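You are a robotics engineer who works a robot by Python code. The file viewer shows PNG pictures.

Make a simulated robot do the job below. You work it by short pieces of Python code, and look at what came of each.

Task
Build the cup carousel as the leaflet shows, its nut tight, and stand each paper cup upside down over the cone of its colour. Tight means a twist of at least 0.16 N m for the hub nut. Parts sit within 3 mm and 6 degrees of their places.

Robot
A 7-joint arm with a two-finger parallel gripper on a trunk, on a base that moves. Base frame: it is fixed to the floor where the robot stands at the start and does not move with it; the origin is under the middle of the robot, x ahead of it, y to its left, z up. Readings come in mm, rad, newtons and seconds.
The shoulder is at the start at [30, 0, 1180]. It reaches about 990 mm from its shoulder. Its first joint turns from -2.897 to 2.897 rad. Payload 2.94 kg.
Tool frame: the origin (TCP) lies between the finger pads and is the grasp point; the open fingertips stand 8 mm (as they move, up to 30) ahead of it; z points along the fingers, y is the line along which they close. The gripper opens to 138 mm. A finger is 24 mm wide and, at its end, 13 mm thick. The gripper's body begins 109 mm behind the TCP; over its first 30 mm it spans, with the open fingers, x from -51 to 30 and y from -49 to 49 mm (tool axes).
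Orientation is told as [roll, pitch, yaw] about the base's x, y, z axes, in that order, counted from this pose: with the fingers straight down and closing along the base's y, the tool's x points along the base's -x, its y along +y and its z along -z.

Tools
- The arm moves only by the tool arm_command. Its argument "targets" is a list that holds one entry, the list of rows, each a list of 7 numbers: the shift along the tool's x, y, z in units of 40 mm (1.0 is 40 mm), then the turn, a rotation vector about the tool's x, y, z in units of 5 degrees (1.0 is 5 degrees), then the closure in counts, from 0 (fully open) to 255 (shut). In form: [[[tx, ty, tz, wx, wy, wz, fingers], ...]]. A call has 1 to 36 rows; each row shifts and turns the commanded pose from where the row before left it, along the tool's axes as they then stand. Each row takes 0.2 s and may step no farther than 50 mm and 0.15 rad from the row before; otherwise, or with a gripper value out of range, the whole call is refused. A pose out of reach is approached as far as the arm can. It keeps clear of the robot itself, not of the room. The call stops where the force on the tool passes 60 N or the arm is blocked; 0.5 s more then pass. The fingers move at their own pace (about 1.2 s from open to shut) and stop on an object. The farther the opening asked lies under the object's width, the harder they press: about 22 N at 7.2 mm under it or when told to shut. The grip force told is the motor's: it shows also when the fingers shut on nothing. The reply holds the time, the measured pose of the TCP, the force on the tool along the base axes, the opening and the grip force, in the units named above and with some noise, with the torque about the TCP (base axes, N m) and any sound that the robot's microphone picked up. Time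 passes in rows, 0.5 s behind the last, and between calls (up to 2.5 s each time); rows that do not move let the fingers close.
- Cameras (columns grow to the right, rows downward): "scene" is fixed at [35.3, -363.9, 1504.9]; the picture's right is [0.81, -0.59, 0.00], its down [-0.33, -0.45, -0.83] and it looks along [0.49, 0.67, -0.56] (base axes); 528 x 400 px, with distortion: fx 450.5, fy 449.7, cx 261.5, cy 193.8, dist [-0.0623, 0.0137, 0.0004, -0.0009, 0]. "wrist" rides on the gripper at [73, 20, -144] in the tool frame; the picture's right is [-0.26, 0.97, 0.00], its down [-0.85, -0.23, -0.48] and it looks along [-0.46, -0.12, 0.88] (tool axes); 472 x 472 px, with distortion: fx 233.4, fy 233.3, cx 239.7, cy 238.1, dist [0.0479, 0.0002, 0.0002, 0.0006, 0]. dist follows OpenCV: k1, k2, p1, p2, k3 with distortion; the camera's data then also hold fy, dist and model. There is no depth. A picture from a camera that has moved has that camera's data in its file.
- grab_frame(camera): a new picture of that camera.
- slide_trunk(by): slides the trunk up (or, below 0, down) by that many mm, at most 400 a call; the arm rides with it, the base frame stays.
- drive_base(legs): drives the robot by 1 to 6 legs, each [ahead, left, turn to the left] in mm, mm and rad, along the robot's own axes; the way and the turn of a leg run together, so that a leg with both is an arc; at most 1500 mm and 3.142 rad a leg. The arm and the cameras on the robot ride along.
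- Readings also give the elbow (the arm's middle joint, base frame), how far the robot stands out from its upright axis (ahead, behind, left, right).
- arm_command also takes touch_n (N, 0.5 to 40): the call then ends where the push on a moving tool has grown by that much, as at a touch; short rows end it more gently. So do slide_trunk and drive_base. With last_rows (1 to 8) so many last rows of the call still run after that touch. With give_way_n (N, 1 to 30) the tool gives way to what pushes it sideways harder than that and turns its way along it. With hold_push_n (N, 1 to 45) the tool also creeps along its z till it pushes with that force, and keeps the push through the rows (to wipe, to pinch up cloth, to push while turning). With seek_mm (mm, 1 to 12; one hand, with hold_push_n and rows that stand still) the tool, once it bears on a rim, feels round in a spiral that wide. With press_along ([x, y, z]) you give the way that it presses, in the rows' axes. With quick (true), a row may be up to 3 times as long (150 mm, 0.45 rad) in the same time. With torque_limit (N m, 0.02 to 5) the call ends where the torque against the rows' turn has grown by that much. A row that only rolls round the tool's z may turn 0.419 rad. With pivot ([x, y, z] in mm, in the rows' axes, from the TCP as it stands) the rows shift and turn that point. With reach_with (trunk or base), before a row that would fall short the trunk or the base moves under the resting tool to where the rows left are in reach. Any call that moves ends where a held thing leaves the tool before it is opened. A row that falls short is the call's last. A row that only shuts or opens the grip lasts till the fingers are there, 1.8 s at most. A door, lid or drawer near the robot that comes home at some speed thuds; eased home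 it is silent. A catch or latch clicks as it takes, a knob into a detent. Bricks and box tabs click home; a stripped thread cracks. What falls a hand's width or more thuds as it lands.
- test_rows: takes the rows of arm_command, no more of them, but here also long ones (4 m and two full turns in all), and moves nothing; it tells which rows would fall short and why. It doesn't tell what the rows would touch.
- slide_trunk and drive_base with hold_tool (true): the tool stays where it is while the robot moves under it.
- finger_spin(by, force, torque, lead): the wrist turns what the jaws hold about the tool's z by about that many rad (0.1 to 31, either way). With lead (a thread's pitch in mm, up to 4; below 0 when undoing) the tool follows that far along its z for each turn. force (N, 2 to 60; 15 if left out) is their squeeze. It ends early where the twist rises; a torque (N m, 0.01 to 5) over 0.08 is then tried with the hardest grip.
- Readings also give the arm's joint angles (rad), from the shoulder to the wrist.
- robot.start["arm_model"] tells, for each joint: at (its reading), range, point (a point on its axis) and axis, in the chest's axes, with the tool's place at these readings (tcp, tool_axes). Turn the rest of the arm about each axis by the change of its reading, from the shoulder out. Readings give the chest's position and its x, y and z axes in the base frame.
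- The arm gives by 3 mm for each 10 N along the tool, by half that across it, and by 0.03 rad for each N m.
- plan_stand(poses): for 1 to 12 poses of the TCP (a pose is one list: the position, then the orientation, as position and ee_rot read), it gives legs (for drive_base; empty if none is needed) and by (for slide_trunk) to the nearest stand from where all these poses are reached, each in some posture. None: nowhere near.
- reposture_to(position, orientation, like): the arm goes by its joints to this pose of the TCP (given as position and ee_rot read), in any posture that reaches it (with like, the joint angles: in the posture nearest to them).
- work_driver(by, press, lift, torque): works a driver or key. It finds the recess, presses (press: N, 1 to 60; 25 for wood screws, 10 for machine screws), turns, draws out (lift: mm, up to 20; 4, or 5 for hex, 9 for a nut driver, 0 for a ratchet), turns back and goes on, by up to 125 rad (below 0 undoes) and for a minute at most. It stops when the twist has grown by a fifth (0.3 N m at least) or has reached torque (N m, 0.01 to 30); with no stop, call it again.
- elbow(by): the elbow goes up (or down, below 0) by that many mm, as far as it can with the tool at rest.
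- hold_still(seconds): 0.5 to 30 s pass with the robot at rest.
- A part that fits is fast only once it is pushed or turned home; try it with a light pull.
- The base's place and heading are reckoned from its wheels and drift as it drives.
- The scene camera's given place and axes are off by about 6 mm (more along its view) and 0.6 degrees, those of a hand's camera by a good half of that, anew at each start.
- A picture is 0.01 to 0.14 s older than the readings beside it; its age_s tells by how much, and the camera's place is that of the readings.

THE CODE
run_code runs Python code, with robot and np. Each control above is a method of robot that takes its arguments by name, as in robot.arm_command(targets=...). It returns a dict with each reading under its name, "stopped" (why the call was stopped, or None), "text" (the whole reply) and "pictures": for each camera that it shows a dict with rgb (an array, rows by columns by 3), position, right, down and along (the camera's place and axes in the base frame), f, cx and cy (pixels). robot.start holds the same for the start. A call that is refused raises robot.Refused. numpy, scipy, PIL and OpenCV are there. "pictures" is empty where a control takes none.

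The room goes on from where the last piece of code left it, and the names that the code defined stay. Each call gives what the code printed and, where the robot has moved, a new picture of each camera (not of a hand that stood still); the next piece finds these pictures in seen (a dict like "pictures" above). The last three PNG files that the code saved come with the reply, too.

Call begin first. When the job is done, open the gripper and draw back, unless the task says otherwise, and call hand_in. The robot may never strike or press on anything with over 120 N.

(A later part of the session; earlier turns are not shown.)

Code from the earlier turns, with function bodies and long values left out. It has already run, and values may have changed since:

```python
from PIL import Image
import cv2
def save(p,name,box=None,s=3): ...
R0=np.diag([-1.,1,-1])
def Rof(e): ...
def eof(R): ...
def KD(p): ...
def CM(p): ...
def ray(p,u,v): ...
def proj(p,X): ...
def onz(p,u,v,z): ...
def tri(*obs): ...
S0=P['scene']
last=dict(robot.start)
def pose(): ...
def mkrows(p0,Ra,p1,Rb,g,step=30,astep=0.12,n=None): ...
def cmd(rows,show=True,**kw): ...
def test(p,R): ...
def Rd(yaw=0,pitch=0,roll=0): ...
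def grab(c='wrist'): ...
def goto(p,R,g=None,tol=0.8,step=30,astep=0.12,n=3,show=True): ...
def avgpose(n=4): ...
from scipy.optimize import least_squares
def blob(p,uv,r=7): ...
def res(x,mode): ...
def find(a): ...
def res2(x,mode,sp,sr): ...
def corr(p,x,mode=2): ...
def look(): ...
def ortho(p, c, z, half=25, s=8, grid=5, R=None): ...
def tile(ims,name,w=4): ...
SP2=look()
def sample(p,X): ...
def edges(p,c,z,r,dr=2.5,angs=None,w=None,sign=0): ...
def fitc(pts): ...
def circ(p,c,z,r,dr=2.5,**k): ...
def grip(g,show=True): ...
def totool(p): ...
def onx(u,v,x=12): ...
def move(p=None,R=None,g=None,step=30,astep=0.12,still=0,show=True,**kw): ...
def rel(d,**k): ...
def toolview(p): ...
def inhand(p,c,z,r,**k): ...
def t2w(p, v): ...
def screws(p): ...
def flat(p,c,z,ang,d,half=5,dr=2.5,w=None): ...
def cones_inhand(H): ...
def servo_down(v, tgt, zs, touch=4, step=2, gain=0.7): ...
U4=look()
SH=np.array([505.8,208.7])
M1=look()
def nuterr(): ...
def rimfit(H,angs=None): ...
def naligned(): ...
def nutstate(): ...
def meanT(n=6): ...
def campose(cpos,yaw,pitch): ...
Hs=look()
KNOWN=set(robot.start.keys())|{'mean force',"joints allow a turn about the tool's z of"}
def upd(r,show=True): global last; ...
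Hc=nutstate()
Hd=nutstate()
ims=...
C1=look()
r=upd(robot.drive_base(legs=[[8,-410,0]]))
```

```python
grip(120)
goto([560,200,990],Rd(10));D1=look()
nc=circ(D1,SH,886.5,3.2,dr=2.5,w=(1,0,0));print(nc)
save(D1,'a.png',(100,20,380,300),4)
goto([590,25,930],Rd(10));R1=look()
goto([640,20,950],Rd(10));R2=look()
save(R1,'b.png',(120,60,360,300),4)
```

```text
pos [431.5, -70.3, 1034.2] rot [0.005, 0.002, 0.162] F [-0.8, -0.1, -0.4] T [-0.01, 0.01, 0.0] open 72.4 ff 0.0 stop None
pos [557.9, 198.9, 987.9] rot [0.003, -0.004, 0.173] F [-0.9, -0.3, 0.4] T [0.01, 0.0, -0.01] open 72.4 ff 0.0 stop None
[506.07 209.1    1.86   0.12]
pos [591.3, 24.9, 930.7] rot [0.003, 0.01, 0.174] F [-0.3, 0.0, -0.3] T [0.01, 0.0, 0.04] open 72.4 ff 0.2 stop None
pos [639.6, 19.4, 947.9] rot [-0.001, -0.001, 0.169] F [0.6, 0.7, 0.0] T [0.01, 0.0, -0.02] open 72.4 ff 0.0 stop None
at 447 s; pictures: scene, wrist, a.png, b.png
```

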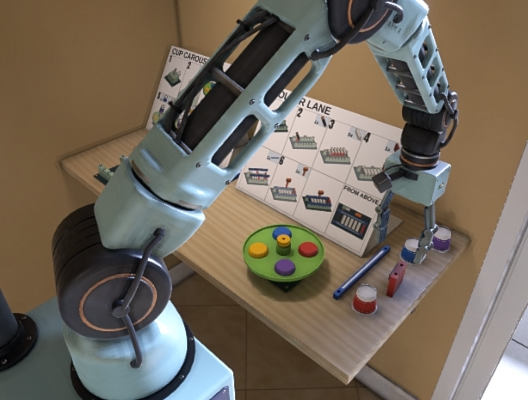

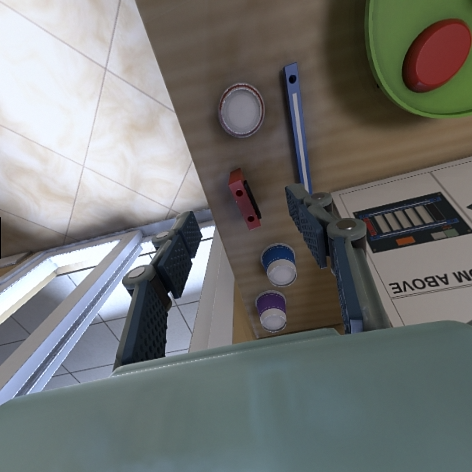

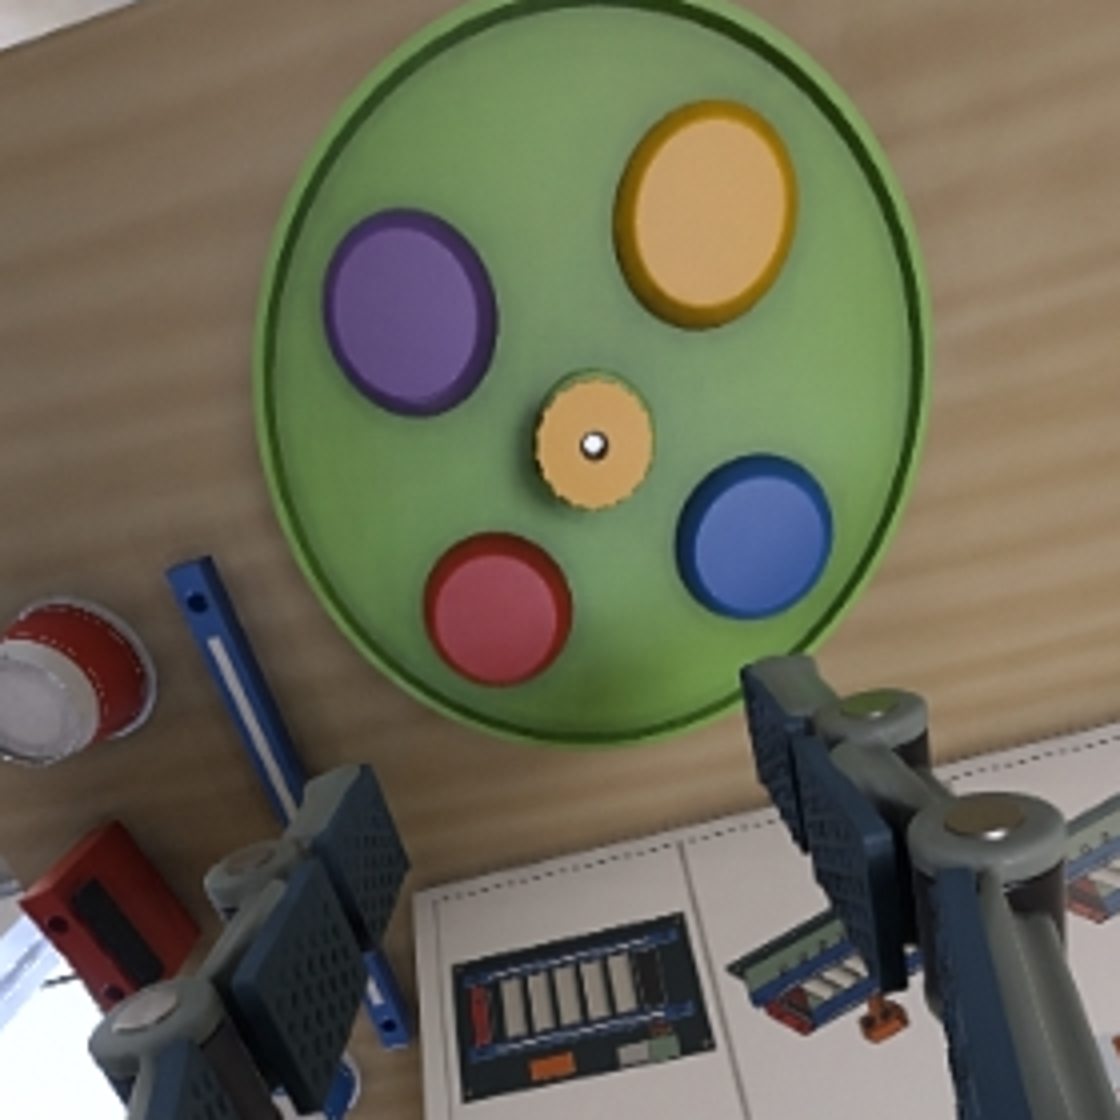

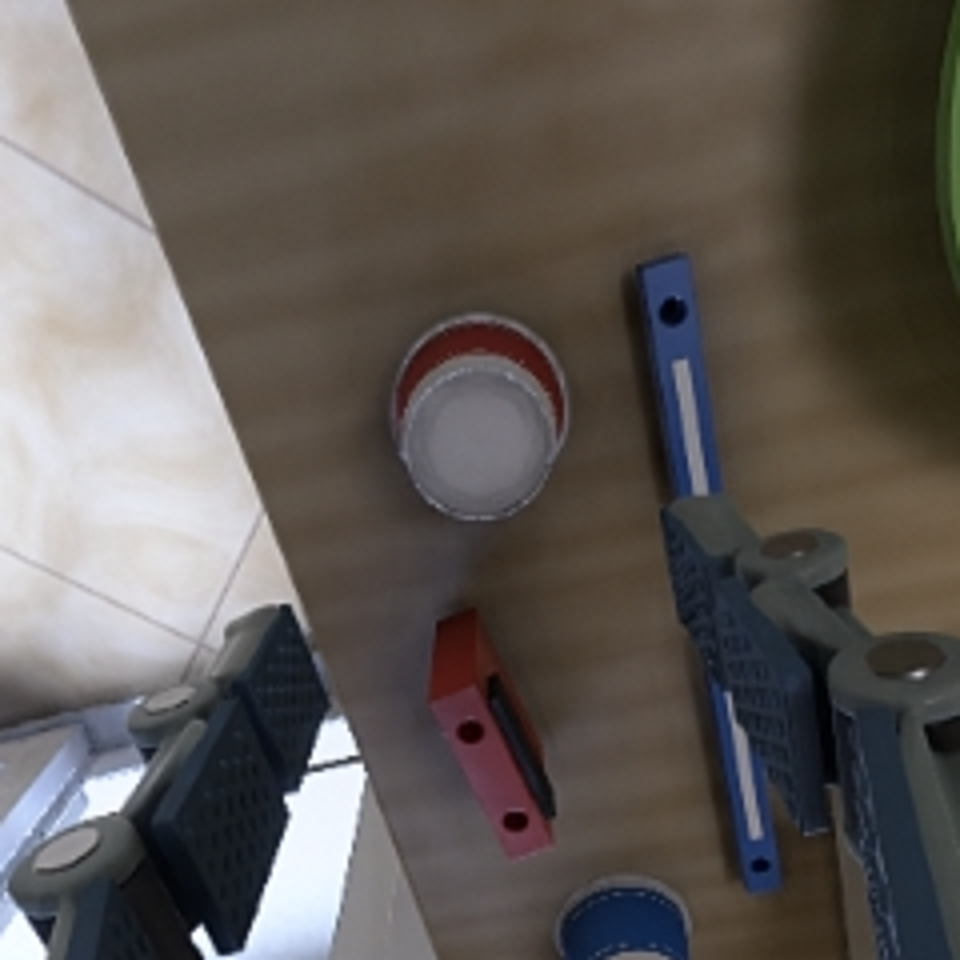

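```python
print('red top',tri((R1,240.2,170.5),(R2,241,110.5),(SP2,197,241),(C1,146,129.5)))
rb=circ(R1,(570,24),802,25.5,dr=2,angs=np.arange(100,280,5),w=(-1,-1,-1));print(rb, circ(R2,(570,24),802,25.5,dr=2,w=(-1,-1,-1)))
tile([ortho(p,(570,24),z,35,6) for z in (802,850) for p in (R1,R2,SP2,C1)],'a.png')
CONE={}
for n,a in (('red',-35),('blue',55),('yellow',145),('purple',-125)):
    c=circ(D1,SH+55*np.array([np.cos(np.radians(a)),np.sin(np.radians(a))]),861.5,18.5,dr=1.5);CONE[n]=c[:2];print(n,c)
print(np.mean(list(CONE.values()),0))
print('blue',onz(R2,282,272,850),'purple',onz(R2,273.5,319,850))
```

```text
red top (array([569.3,  26.3, 840.7]), [2.2, 1.3, 2.3, 1.6])
[570.76  26.57  25.11   0.08] [571.23  25.7   23.82   0.45]
red [550.29 180.38  18.58   0.22]
blue [536.35 254.59  20.55   0.28]
yellow [462.54 241.54  20.06   0.28]
purple [475.48 166.63  18.09   0.39]
[506.165 210.785]
blue [755.1138093   63.20238677 850.        ] purple [838.2217902   49.96997544 850.        ]
at 447 s; pictures: a.png
```

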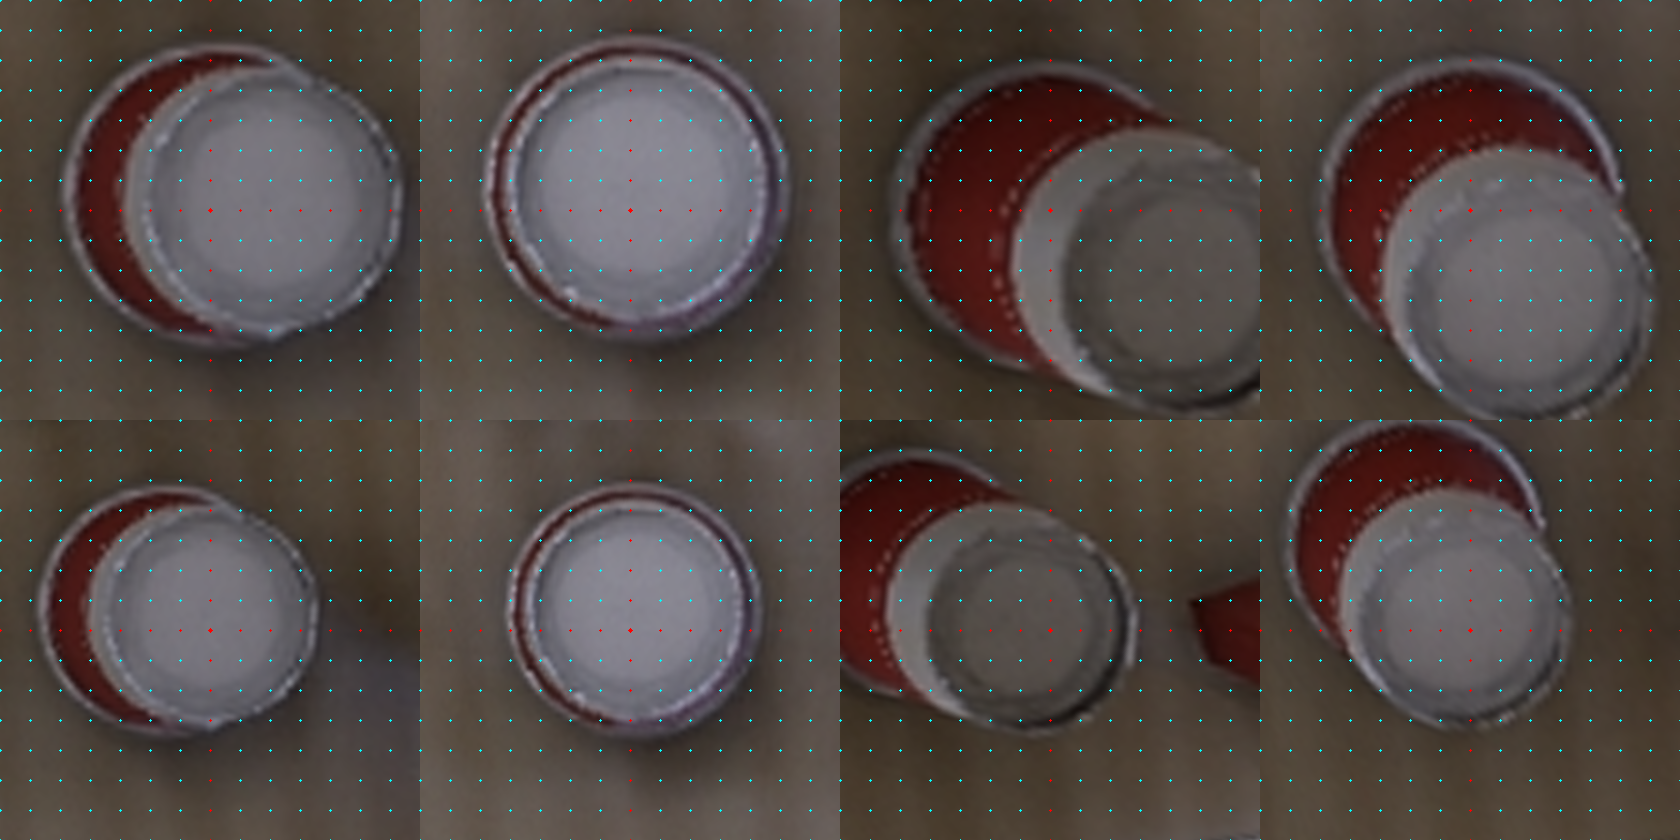

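```python
c,dz=rimfit(D1,angs=np.arange(-20,240,4));print(c,dz)
for n in CONE:
    print(n,circ(D1,CONE[n],861.5,18.3,dr=1.2,w=(-1,-1,-1)),circ(D1,CONE[n],853,22,dr=1.5,w=(0,1,0) if n!='yellow' else (-1,1,1)))
def cup_pose(c,R,zc=826,lift=0):
    return np.array([c[0],c[1],zc+lift])-28*R[:,2]
def cupfit(H,c,z0=800.5,show=True):
    # near side of the bottom rim, and top rim
    d=H['position'][:2]-np.array(c[:2]);a=np.degrees(np.arctan2(d[1],d[0]))
    b=circ(H,c,z0+1.5,25.2,dr=3,angs=np.arange(a-75,a+76,4),w=(-1,-1,-1))
    pts=edges(H,b[:2],z0+1.5,25.2,1.5,angs=np.arange(a-75,a+76,4),w=(-1,-1,-1))
    s=least_squares(lambda x:np.linalg.norm(pts[:,:2]-x,axis=1)-25.2,b[:2],loss='cauchy',f_scale=0.25)
    if show: print('cup',b,s.x.round(1))
    return s.x
Rb=Rd(10,-20)
grip(140)
print(test(cup_pose((758,63),Rb,lift=60),Rb))
move(cup_pose((725,50),Rb,lift=100),Rb,step=15,astep=0.06)
goto(cup_pose((758,63),Rb,lift=60),Rb,step=10,n=1)
H=look();print(last['joint angles'],last['elbow'])
tile([ortho(H,(758,63),z,40,8) for z in (802,846.5)],'a.png',2)
```

```text
[506.83 213.63] -0.6239943033527879
red [550.59 182.6   17.5    0.09] [550.47 182.62  22.3    0.13]
blue [535.74 255.66  19.74   0.15] [536.01 255.56  20.47   0.45]
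yellow [463.64 242.28  19.47   0.3 ] [462.86 244.37  22.31   0.1 ]
purple [475.79 169.4   17.67   0.09] [476.14 167.82  20.82   0.24]
pos [639.6, 19.6, 948.1] rot [-0.001, -0.001, 0.169] F [0.3, 0.2, 0.2] T [0.02, -0.01, 0.01] open 62.4 ff 0.1 stop None
every row is in reach
pos [716.8, 50.5, 952.2] rot [0.0, -0.35, 0.176] F [0.9, 0.5, -0.5] T [-0.03, -0.06, -0.01] open 62.4 ff 0.2 stop None
pos [748.4, 60.0, 910.3] rot [0.0, -0.35, 0.176] F [-0.3, 0.1, 0.2] T [0.0, 0.01, 0.03] open 62.4 ff 0.0 stop None
[0.278, 0.836, 0.237, 1.581, -0.318, 0.405, 0.119] [399.1, -11.6, 1399.5]
at 452 s; pictures: scene, wrist, a.png
```

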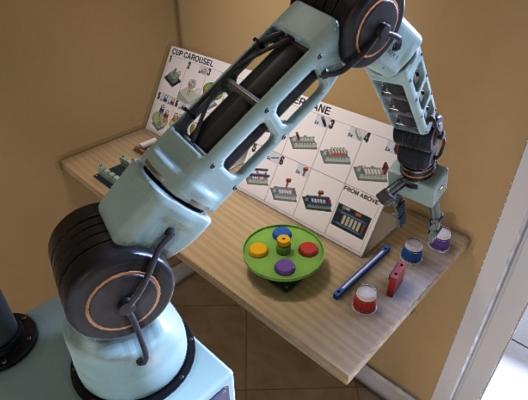

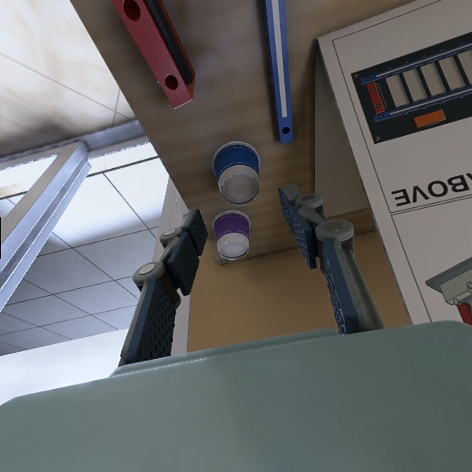

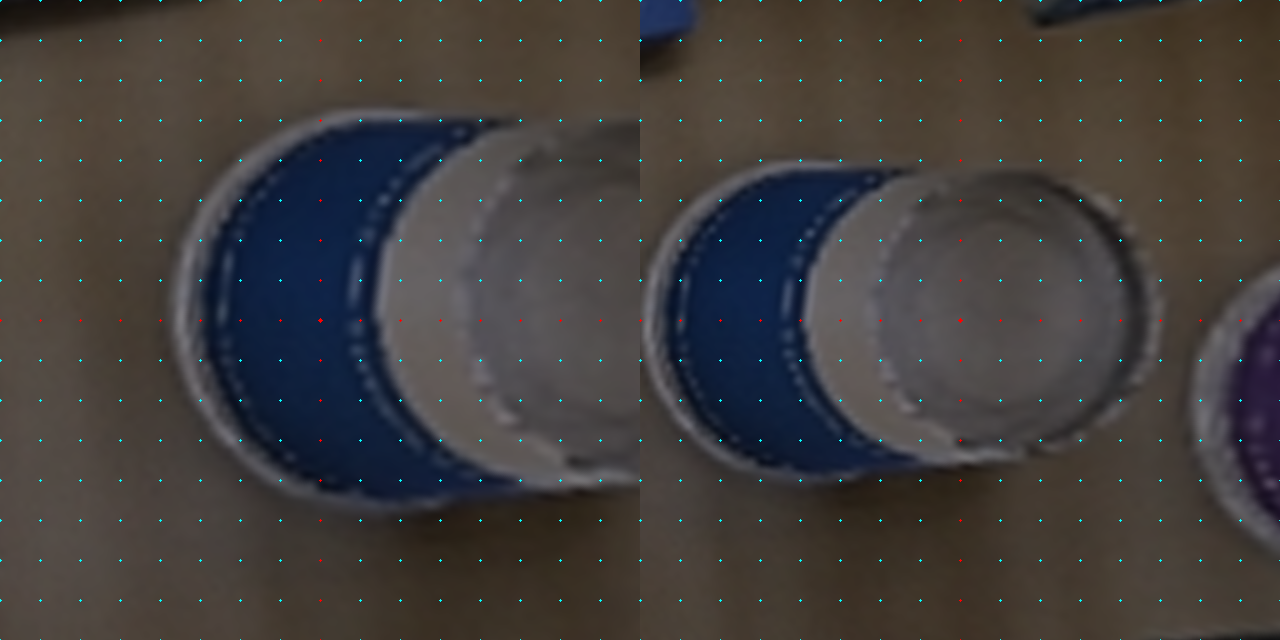

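```python
cb_=cupfit(H,(765,64)); cp_=cupfit(H,(848,52))
goto(cup_pose(cb_,Rb,lift=28),Rb,step=8,n=1)
H=look();cb_=cupfit(H,cb_)
r=move(cup_pose(cb_,Rb),Rb,step=4,touch_n=3)
H=look();cb_=cupfit(H,cb_);print('grip pt',t2w(H,[0,0.3,-28]))
```

```text
cup [764.94  64.26  25.18   0.08] [765.   64.3]
cup [850.61  50.61  24.89   0.1 ] [851.   50.6]
pos [754.5, 63.0, 880.4] rot [0.0, -0.351, 0.167] F [-0.6, 0.1, -0.2] T [0.03, 0.02, -0.02] open 62.4 ff 0.0 stop None
cup [765.32  63.9   25.17   0.11] [765.4  63.9]
pos [756.3, 62.9, 851.4] rot [-0.001, -0.349, 0.176] F [0.0, 0.9, -0.2] T [0.01, -0.02, -0.01] open 62.4 ff 0.1 stop None
cup [765.57  63.9   25.41   0.15] [765.3  63.9]
grip pt [765.5193701   65.34977921 825.66986603]
at 457 s; pictures: scene, wrist
```

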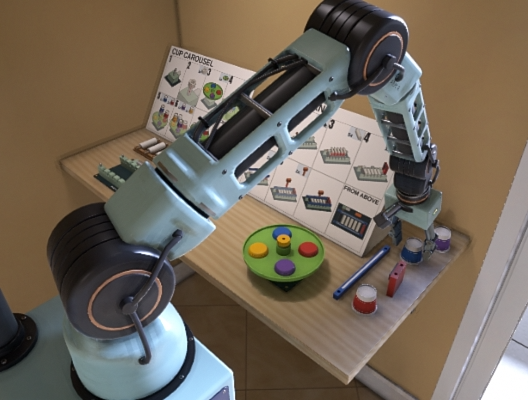

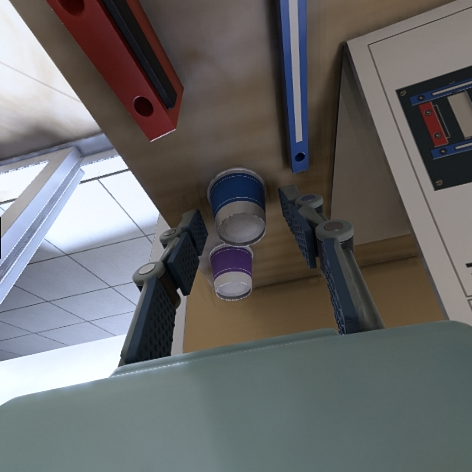

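```python
rel([0,-1.0,0],still=1)
grip(170)
grip(179)
r=upd(robot.hold_still(seconds=0.5))
```

```text
pos [753.9, 62.1, 851.9] rot [-0.001, -0.349, 0.176] F [0.5, 0.2, 0.3] T [0.01, 0.01, -0.02] open 62.4 ff 0.2 stop None
pos [753.9, 62.1, 852.0] rot [-0.001, -0.349, 0.176] F [0.1, 0.0, -0.7] T [0.02, 0.0, 0.01] open 45.6 ff 0.1 stop None
pos [753.9, 62.1, 851.9] rot [-0.001, -0.349, 0.176] F [0.1, -1.1, -0.4] T [0.01, 0.01, 0.0] open 41.3 ff 2.1 stop None
pos [753.9, 62.1, 852.0] rot [-0.001, -0.349, 0.176] F [0.2, 0.8, 0.1] T [-0.01, 0.01, -0.01] open 41.5 ff 1.4 stop None
at 460 s; pictures: scene, wrist
```

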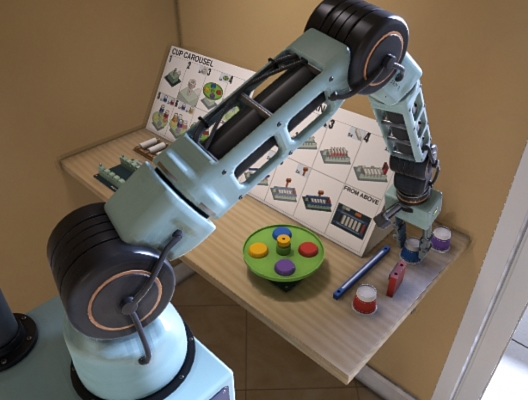

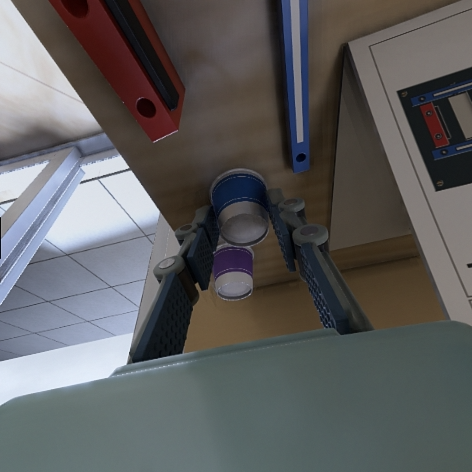

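```python
grip(181);r=upd(robot.hold_still(seconds=0.5))
Hg=look();cg=cupfit(Hg,cb_)
def w2t(p,X):
    tv=toolview(p); return tv['position']+CM(tv)@(CM(p).T@(np.array(X,float)-p['position']))
CV=w2t(Hg,[*cg,800.5]);CT=w2t(Hg,[*cg,846.5]);print(CV,CT)
rel([0,0,30],step=6,still=1)
Hl=look()
def cupheld(H):
    b=t2w(H,CV);c=cupfit(H,b,b[2],show=False)
    t=t2w(H,CT);d=H['position'][:2]-t[:2];a=np.degrees(np.arctan2(d[1],d[0]))+180
    ct=circ(H,t,t[2],18,dr=2,angs=np.arange(a-50,a+51,4),w=(-1,-1,-1))
    print('held: bottom',b.round(1),'seen off',(c-b[:2]).round(1),'top far edge off',round(float((ct[:2]-t[:2])@np.array([np.cos(np.radians(a)),np.sin(np.radians(a))])+ct[2]-18),1),'open',last['opening'],last['finger_force'])
    return np.r_[c,b[2]]
cupheld(Hg);cupheld(Hl)
tile([cv2.resize(h['rgb'][150:270,180:300],None,fx=5,fy=5,interpolation=cv2.INTER_CUBIC) for h in (Hg,Hl)],'a.png',2)
```

```text
EXTRA {'stopped in row 2': 'the held thing left the tool; the commanded pose is now the measured one'}
pos [753.8, 62.1, 852.2] rot [-0.001, -0.349, 0.176] F [-1.4, 0.6, 0.0] T [-0.02, -0.01, -0.02] open 40.1 ff 0.7 stop stopped in row 2: the held thing left the tool; the commanded pose is now the measured one
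pos [753.8, 62.1, 852.2] rot [-0.001, -0.349, 0.176] F [-0.1, -0.3, 0.2] T [-0.02, 0.0, -0.03] open 40.1 ff 1.3 stop None
cup [763.44  64.98  24.43   0.11] [764.3  64.9]
[ -8.19568515   0.44693073 -52.08934747] [ 7.51186533  0.38698081 -8.85430076]
pos [756.3, 62.8, 884.2] rot [-0.001, -0.349, 0.176] F [-0.1, -0.5, 0.1] T [0.0, 0.01, 0.0] open 40.1 ff 1.7 stop None
held: bottom [764.3  64.9 800.5] seen off [0.  0.1] top far edge off -0.1 open 40.1 1.5
held: bottom [766.3  65.6 831.8] seen off [-0.6  0. ] top far edge off -0.2 open 40.1 1.5
at 464 s; pictures: scene, wrist, a.png
```

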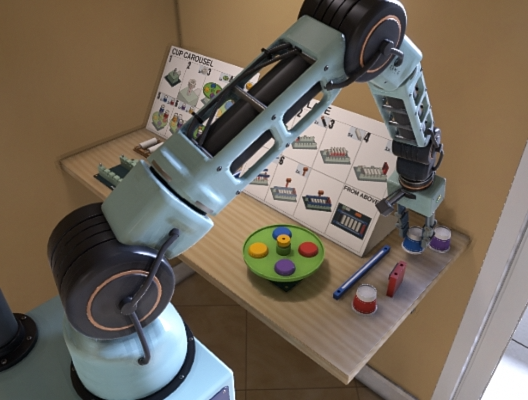

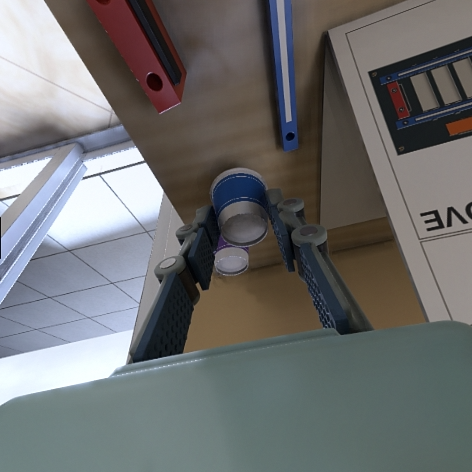

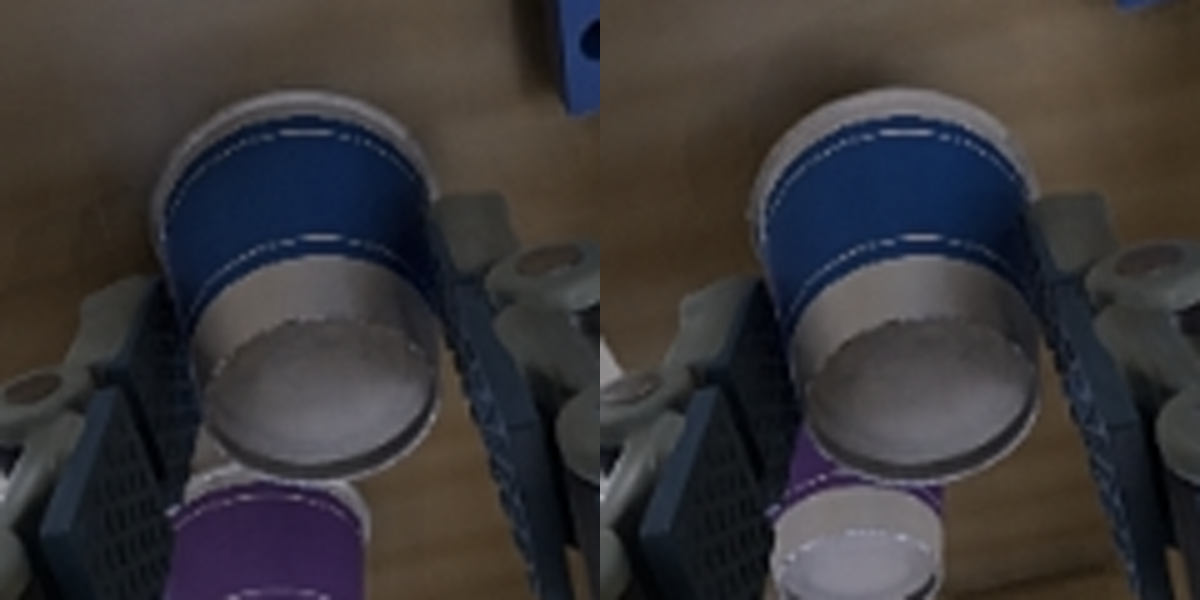

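```python
move([754.5,62,856],Rb,step=5)
r=move([754.5,62,852],Rb,step=1,touch_n=2)
grip(170)
grip(185)
for i in range(4):
    r=robot.hold_still(seconds=1);print(r['opening'],r['finger_force'],r['wrist_force'])
Hg=look();cupheld(Hg);cg=cupfit(Hg,cb_)
save(Hg,'a.png',(180,150,300,270),6)
```

```text
pos [753.7, 60.9, 854.8] rot [-0.001, -0.349, 0.176] F [-0.6, 0.4, -0.2] T [-0.02, -0.01, 0.01] open 40.1 ff 1.8 stop None
EXTRA {'stopped in row 4': "the force on the tool changed by as much as was asked; the commanded pose now lies on the row's line, as far along as the tool got"}
EXTRA {'stopped in row 4': "the force on the tool changed by as much as was asked; the commanded pose now lies on the row's line, as far along as the tool got"}
pos [755.0, 62.3, 851.9] rot [-0.001, -0.349, 0.176] F [0.1, 0.3, 0.7] T [-0.01, 0.03, -0.01] open 40.1 ff 1.6 stop stopped in row 4: the force on the tool changed by as much as was asked; the commanded pose now lies on the row's line, as far along as the tool got
pos [755.0, 62.3, 851.9] rot [-0.001, -0.349, 0.176] F [0.9, 0.3, 0.1] T [0.01, 0.03, -0.03] open 46.4 ff 0.1 stop None
pos [754.9, 62.3, 852.2] rot [-0.001, -0.349, 0.176] F [0.4, -1.0, 1.3] T [0.03, 0.0, 0.01] open 38.8 ff 2.0 stop None
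38.6 1.9 [0.9, -0.2, 0.9]
38.6 1.1 [-0.1, 0.5, 1.2]
38.6 1.8 [0.8, 1.1, 0.8]
38.6 1.8 [0.5, -0.1, 0.3]
held: bottom [764.7  64.7 800.6] seen off [-2.5 -0.1] top far edge off -0.2 open 38.6 2.0
cup [762.07  64.6   22.41   0.11] [762.3  64.7]
at 474 s; pictures: scene, wrist, a.png
```

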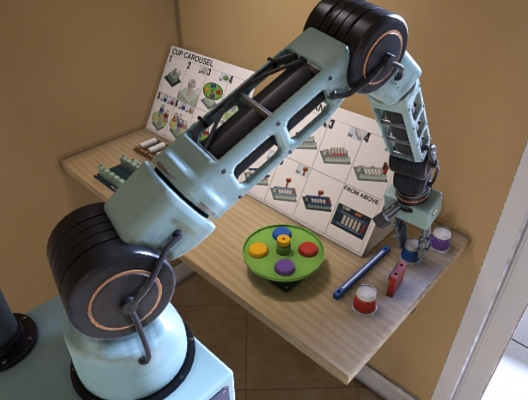

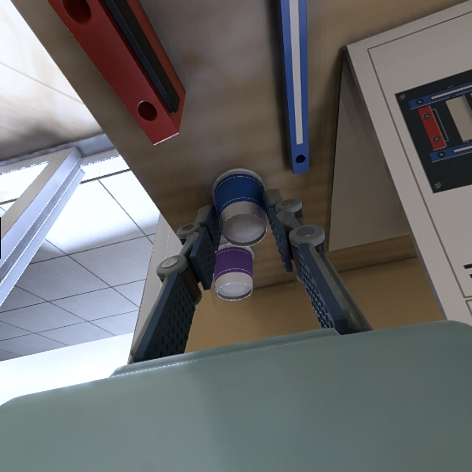

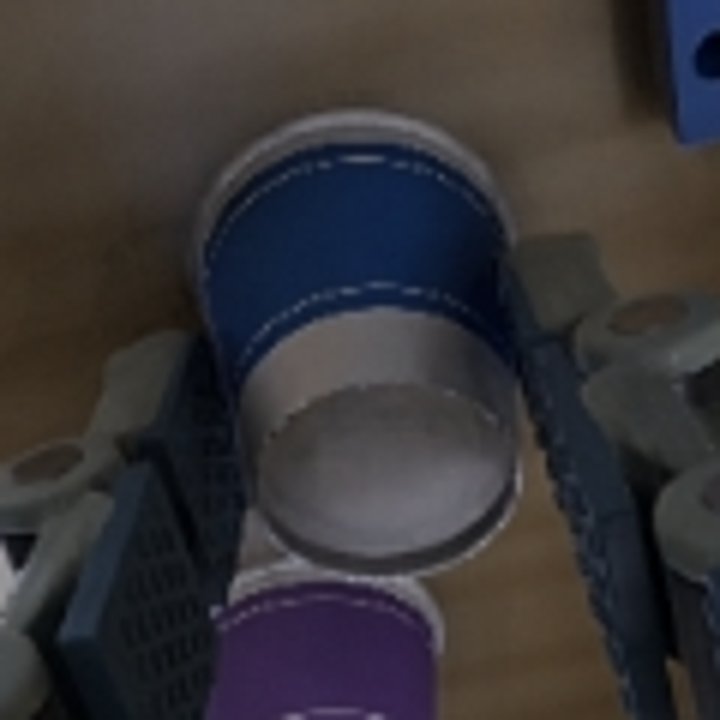

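```python
grip(160)
H=look();cg=cupfit(H,cb_)
save(H,'a.png',(180,150,300,270),6)
tile([ortho(h,(765,64),802,35,8) for h in (Hg,H)],'b.png',2)
```

```text
pos [754.6, 61.5, 850.8] rot [-0.001, -0.349, 0.176] F [0.1, 0.2, -0.5] T [0.0, 0.03, -0.01] open 51.4 ff 0.0 stop None
cup [762.36  64.53  23.9    0.11] [763.6  64.5]
at 475 s; pictures: scene, wrist, a.png, b.png
```

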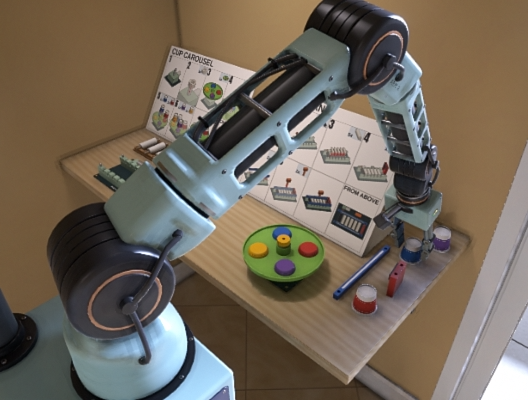

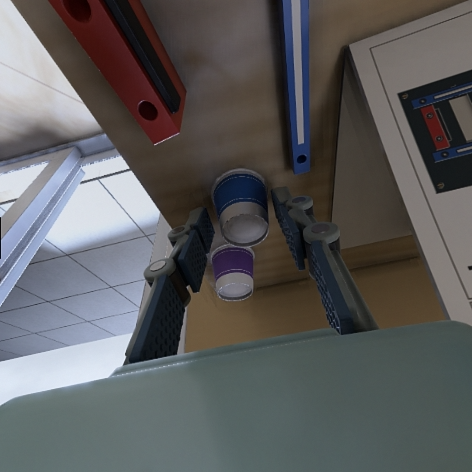

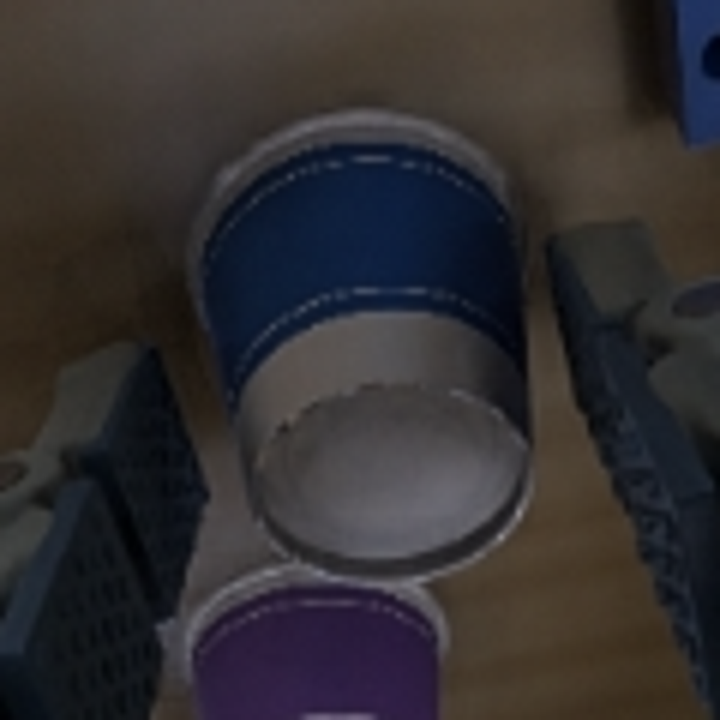

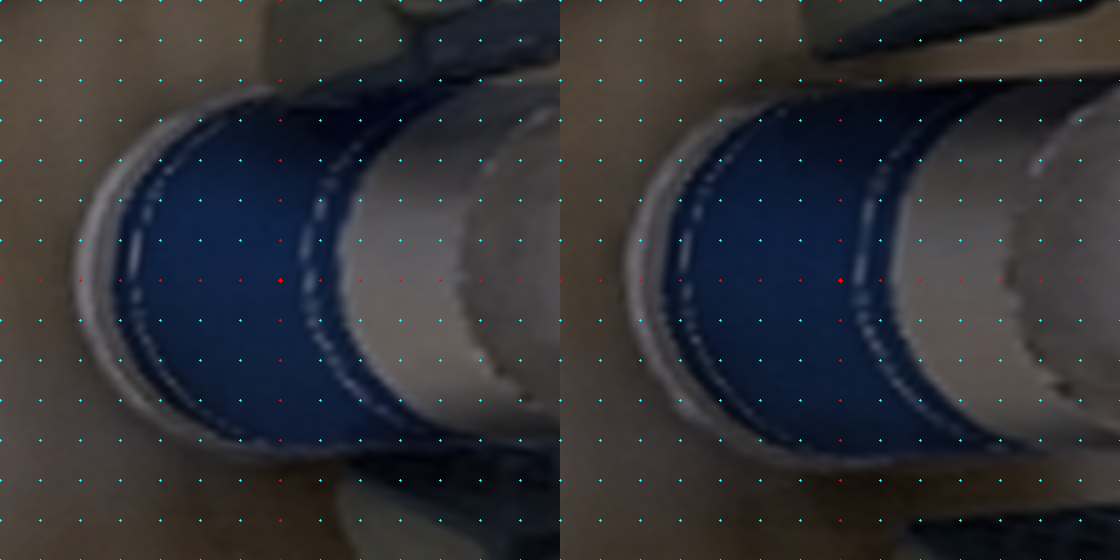

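```python
rel([0,0,70],step=10)
print(test([795,45,925],Rd(10,-3)))
move([795,45,925],Rd(10,-3),step=10,astep=0.05,touch_n=4)
Hv=look()
def ovalfit(H,c,z=802,angs=np.arange(0,360,4),r=25,dr=3):
    pts=edges(H,c,z,r,dr,angs=angs,w=(-1,-1,-1))
    def f(x):
        d=pts[:,:2]-x[:2];th=np.arctan2(d[:,1],d[:,0]);return np.linalg.norm(d,axis=1)-x[2]-x[3]*np.cos(2*th)-x[4]*np.sin(2*th)
    s=least_squares(f,[c[0],c[1],r,0,0],loss='cauchy',f_scale=0.25);return s.x.round(2)
print(ovalfit(Hv,(764,64.5),angs=np.arange(70,300,4)),ovalfit(R2,(571,26.5)),ovalfit(Hv,(851,50.6),angs=np.arange(90,280,4)))
tile([np.clip(ortho(Hv,c,802,40,8)*1.6,0,255).astype(np.uint8) for c in((764,64.5),(851,50.6))],'a.png',2)
```

```text
pos [753.1, 60.7, 922.0] rot [-0.001, -0.351, 0.178] F [-0.2, -0.4, 0.5] T [0.02, 0.01, 0.03] open 51.4 ff 0.0 stop None
every row is in reach
pos [796.0, 46.2, 924.8] rot [0.0, -0.049, 0.173] F [-0.8, -1.3, 0.0] T [-0.04, -0.01, -0.03] open 51.4 ff 0.1 stop None
[764.23  64.95  24.58   0.27   0.22] [570.71  25.87  24.19   0.55  -0.34] [852.61  49.56  25.77   0.22  -0.28]
at 479 s; pictures: scene, wrist, a.png
```

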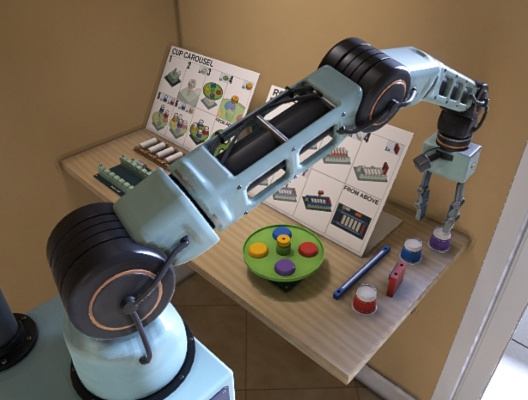

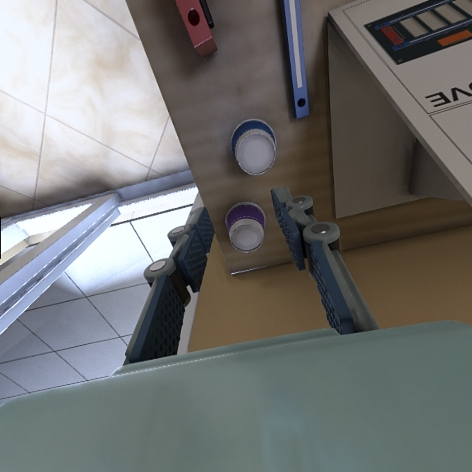

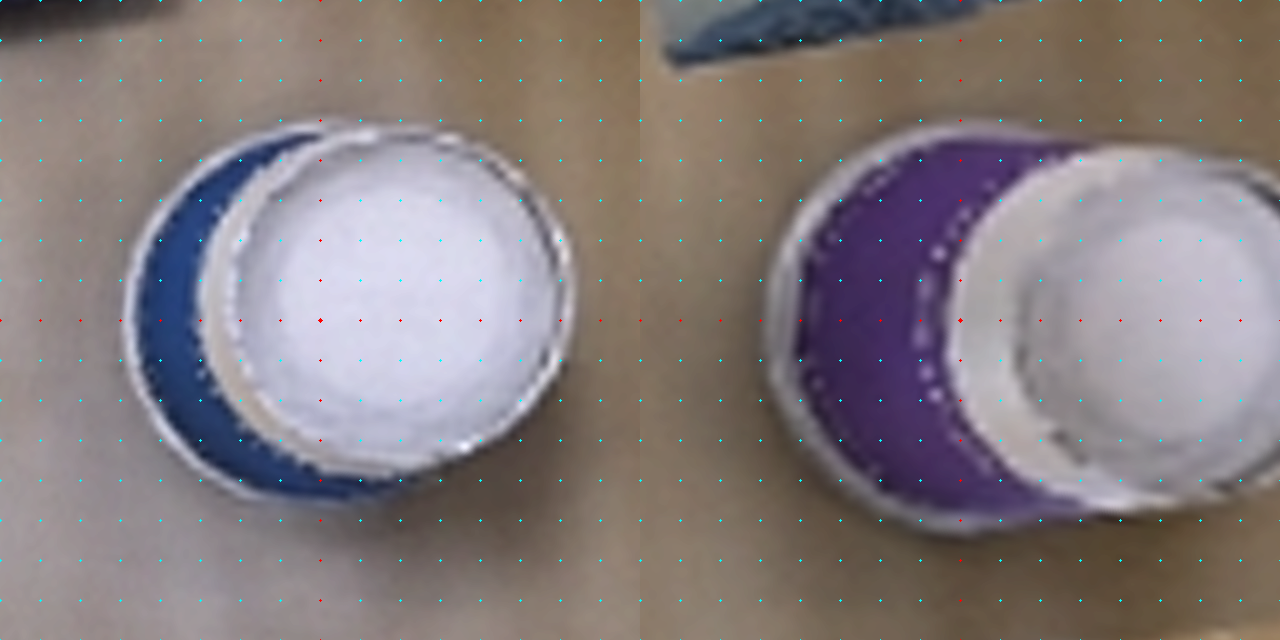

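```python
def upd(r,show=True):
    global last
    last=r
    for l in r['text'].split('\n'):
        if any(w in l.lower() for w in('sound','heard','thud','crack','click','microphone')): print('SOUND',l)
    ex={k:v for k,v in r.items() if k not in KNOWN and not k.startswith('stopped')}
    if ex: print('EXTRA',ex)
    if show: print('pos',r['position'],'rot',r['ee_rot'],'F',r['wrist_force'],'T',r['ft_torque'],'open',r['opening'],'ff',r['finger_force'],'stop',r['stopped'])
    return r
def ffmean(n=4):
    f=[];o=[]
    for i in range(n):
        r=robot.hold_still(seconds=0.5);f.append(r['finger_force']);o.append(r['opening'])
    upd(r,False);return round(float(np.mean(f)),2),round(float(np.mean(o)),2)
def center_on(c,R,zc=826,tol=0.6,n=6,fit=None):
    for i in range(n):
        H=look();w=t2w(H,[0,0.3,-28]);cc=(fit or cupfit)(H,c,show=False);e=np.r_[cc-w[:2],zc-w[2]]
        ey=abs(e@R[:,1]);print('cup',cc.round(1),'err',e.round(1))
        if ey<tol and np.linalg.norm(e)<1.3: break
        r=move(pose()[0]+0.7*e,None,step=3,still=1,show=False)
    return H,cc
cb_=np.array([764.2,64.7])
move(cup_pose(cb_,Rb,lift=60),Rb,step=10,astep=0.05,g=150)
goto(cup_pose(cb_,Rb,lift=28),Rb,step=8,n=1)
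r=move(cup_pose(cb_,Rb),Rb,step=4,touch_n=3)
H0,cg=center_on(cb_,Rb)
grip(168);grip(179);print(ffmean())
```

```text
pos [755.6, 63.3, 912.0] rot [0.0, -0.354, 0.171] F [-0.6, 0.1, 0.5] T [0.02, -0.05, -0.04] open 57.2 ff 0.0 stop None
pos [755.8, 64.0, 879.4] rot [-0.006, -0.346, 0.174] F [0.3, 0.6, -0.5] T [-0.01, 0.03, 0.0] open 57.2 ff 0.0 stop None
pos [753.9, 60.8, 853.0] rot [0.001, -0.352, 0.172] F [0.3, 0.1, 0.0] T [0.0, 0.0, 0.0] open 57.2 ff 0.1 stop None
cup [762.8  64.4] err [-0.6  0.8 -1.5]
cup [764.1  64.7] err [ 0.2 -0.1 -0.1]
pos [754.0, 62.4, 852.4] rot [0.001, -0.354, 0.172] F [0.2, 0.2, 0.6] T [-0.02, -0.01, -0.01] open 47.5 ff 0.1 stop None
pos [754.0, 62.4, 852.4] rot [0.001, -0.354, 0.172] F [0.2, 0.1, -0.2] T [-0.01, 0.03, 0.0] open 41.2 ff 0.0 stop None
(0.03, 41.2)
at 490 s; pictures: scene, wrist
```

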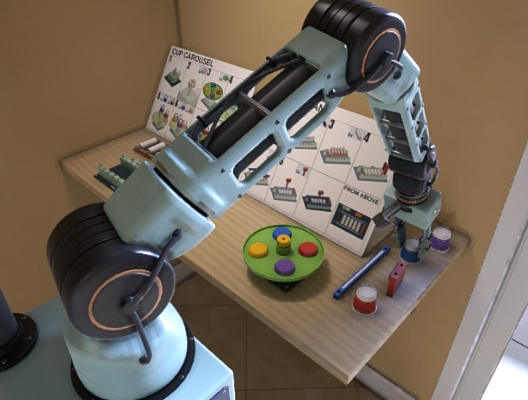

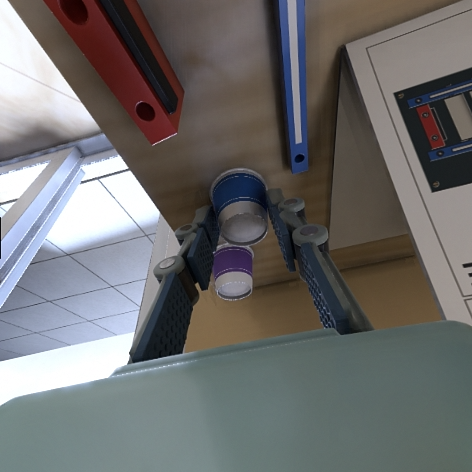

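```python
def softgrip(g0,gmax,thr=0.7):
    for g in range(g0,gmax+1):
        grip(g-9,False);grip(g,False);f,o=ffmean(5);print(g,f,o)
        if f>thr: return True
    return False
print(softgrip(180,183))
Hg=look();cupfit(Hg,cb_)
```

```text
180 1.36 41.04
True
cup [764.14  65.27  25.14   0.1 ] [764.2  65.3]
at 495 s; pictures: scene, wrist
```

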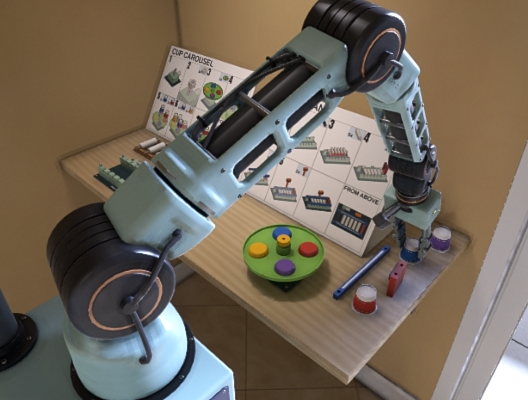

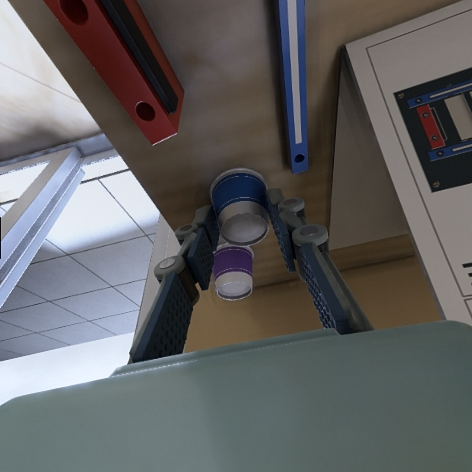

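```python
cg=cupfit(Hg,cb_);CV=w2t(Hg,[*cg,800.5]);CT=w2t(Hg,[*cg,846.5])
rel([0,0,7],step=2,still=1)
cupheld(look())
upd(robot.hold_still(seconds=10),False)
cupheld(look());print(ffmean())
```

```text
cup [764.14  65.27  25.14   0.1 ] [764.2  65.3]
pos [753.4, 62.9, 858.5] rot [0.001, -0.354, 0.172] F [-0.1, 0.4, -0.6] T [0.03, 0.02, 0.0] open 41.2 ff 1.8 stop None
held: bottom [763.9  65.7 806.6] seen off [-0.4 -0.2] top far edge off -0.2 open 41.2 1.8
held: bottom [763.9  65.7 806.7] seen off [-0.4 -0.2] top far edge off -0.2 open 41.2 2.0
(1.6, 41.2)
at 509 s; pictures: scene, wrist
```

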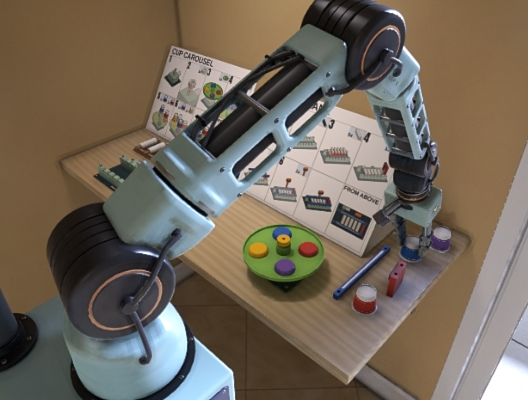

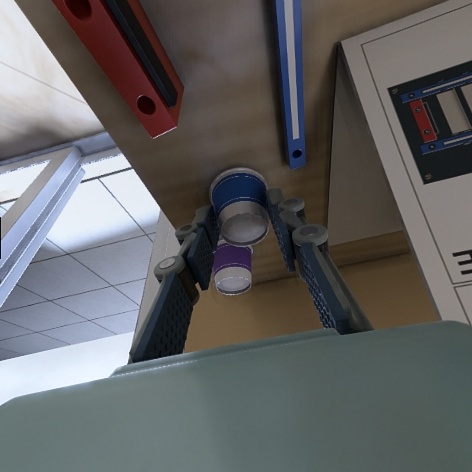

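```python
SH=np.array([506.8,213.6])
ANG={'red':-35.2,'blue':54.8,'yellow':144.8,'purple':-125.2}
def conexy(n,c=None):
    a=np.radians(ANG[n]); return (SH if c is None else c)+53.9*np.array([np.cos(a),np.sin(a)])
def tcp_for(xyz,R): return np.array(xyz,float)-R@R0@CV
rel([-10,-5,110],step=10)
move(tcp_for([620,70,920],Rb),Rb,step=15)
goto(tcp_for([*conexy('blue'),900],Rb),Rb,step=15,n=1)
H=look();b=cupheld(H);print(rimfit(H,angs=np.arange(100,350,4)),b)
save(H,'a.png',(120,60,360,300),4)
```

```text
pos [742.4, 58.6, 969.0] rot [0.002, -0.354, 0.171] F [0.1, -0.7, 0.4] T [0.0, -0.03, 0.02] open 41.2 ff 2.1 stop None
pos [612.7, 67.8, 972.5] rot [-0.002, -0.348, 0.179] F [0.0, 0.2, 0.2] T [-0.02, 0.03, -0.01] open 41.2 ff 1.3 stop None
pos [528.7, 254.7, 951.7] rot [0.004, -0.352, 0.178] F [-0.8, -0.8, -0.5] T [0.02, -0.03, 0.01] open 41.2 ff 2.2 stop None
held: bottom [539.  258.  899.6] seen off [-0.9 -0.2] top far edge off -0.1 open 41.2 2.0
(array([507.57, 213.18]), np.float64(-0.8667007069660713)) [538.09395556 257.81575248 899.62688215]
at 518 s; pictures: scene, wrist, a.png
```

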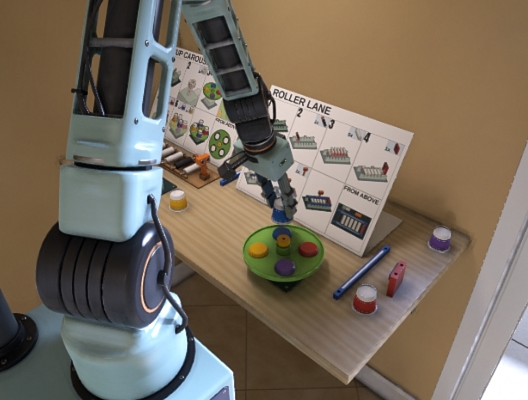

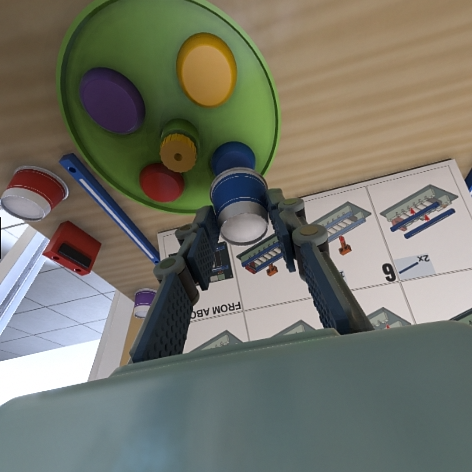

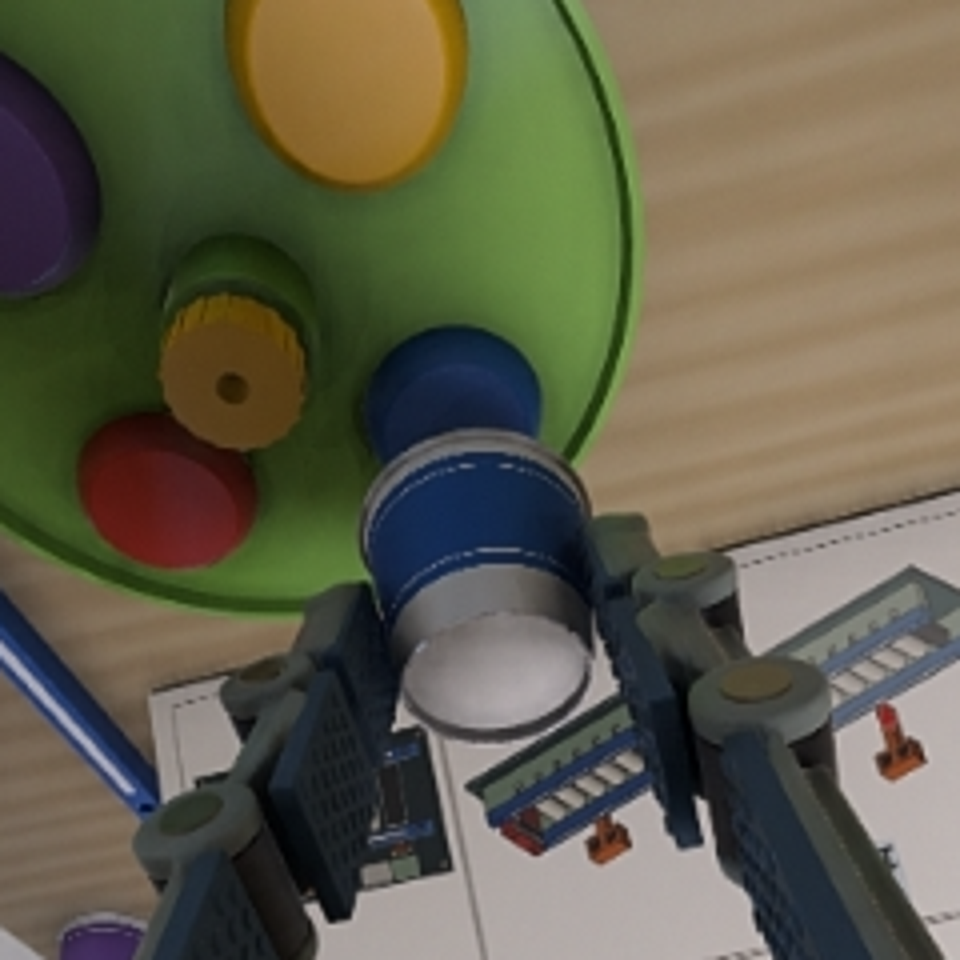

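```python
c,dz=rimfit(H,angs=np.arange(100,350,4))
for z in (849,851,853,855):
    print(z,circ(H,conexy('blue',c),z+dz,22,dr=2.5,angs=np.arange(110,280,4),w=(0,1,-1)),conexy('blue',c).round(1))
def cupalign(n,angs):
    H=look();c,dz=rimfit(H,angs=angs);b=t2w(H,CV);bs=cupfit(H,b,b[2],show=False);m=(b[:2]+bs)/2
    e=conexy(n,c)-m;print('err',e.round(1),'seen off',(bs-b[:2]).round(1),'bottom z',round(b[2]-dz,1),'rim',c,round(dz,1),'ff',last['finger_force'],last['opening']);return e,b[2]-dz,H
angs=np.arange(100,330,4)
for zt in (880,868,865,865):
    e,z,H=cupalign('blue',angs)
    if z<866.5 and np.linalg.norm(e)<0.7: break
    r=rel([*(0.7*e),zt-z],step=4,still=1,show=False)
e,z,H=cupalign('blue',angs)
save(H,'a.png',(170,120,310,260),6)
```

```text
849 [540.52 257.04  22.68   0.09] [538.6 257.2]
851 [539.34 256.98  22.46   0.09] [538.6 257.2]
853 [538.21 256.94  22.27   0.09] [538.6 257.2]
855 [537.04 256.89  22.07   0.08] [538.6 257.2]
err [ 0.3 -0.5] seen off [-1.4 -0.4] bottom z 900.4 rim [507.58 213.22] -0.8 ff 1.4 41.2
err [0.1 2.6] seen off [-0.9 -0.2] bottom z 882.3 rim [507.57 213.43] -0.4 ff 1.9 41.2
err [-0.2  0. ] seen off [-0.9 -0.2] bottom z 866.3 rim [507.34 213.26] -0.2 ff 2.1 41.2
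err [-0.1 -0.1] seen off [-0.8 -0.2] bottom z 866.4 rim [507.37 213.2 ] -0.2 ff 1.2 41.2
at 523 s; pictures: scene, wrist, a.png
```

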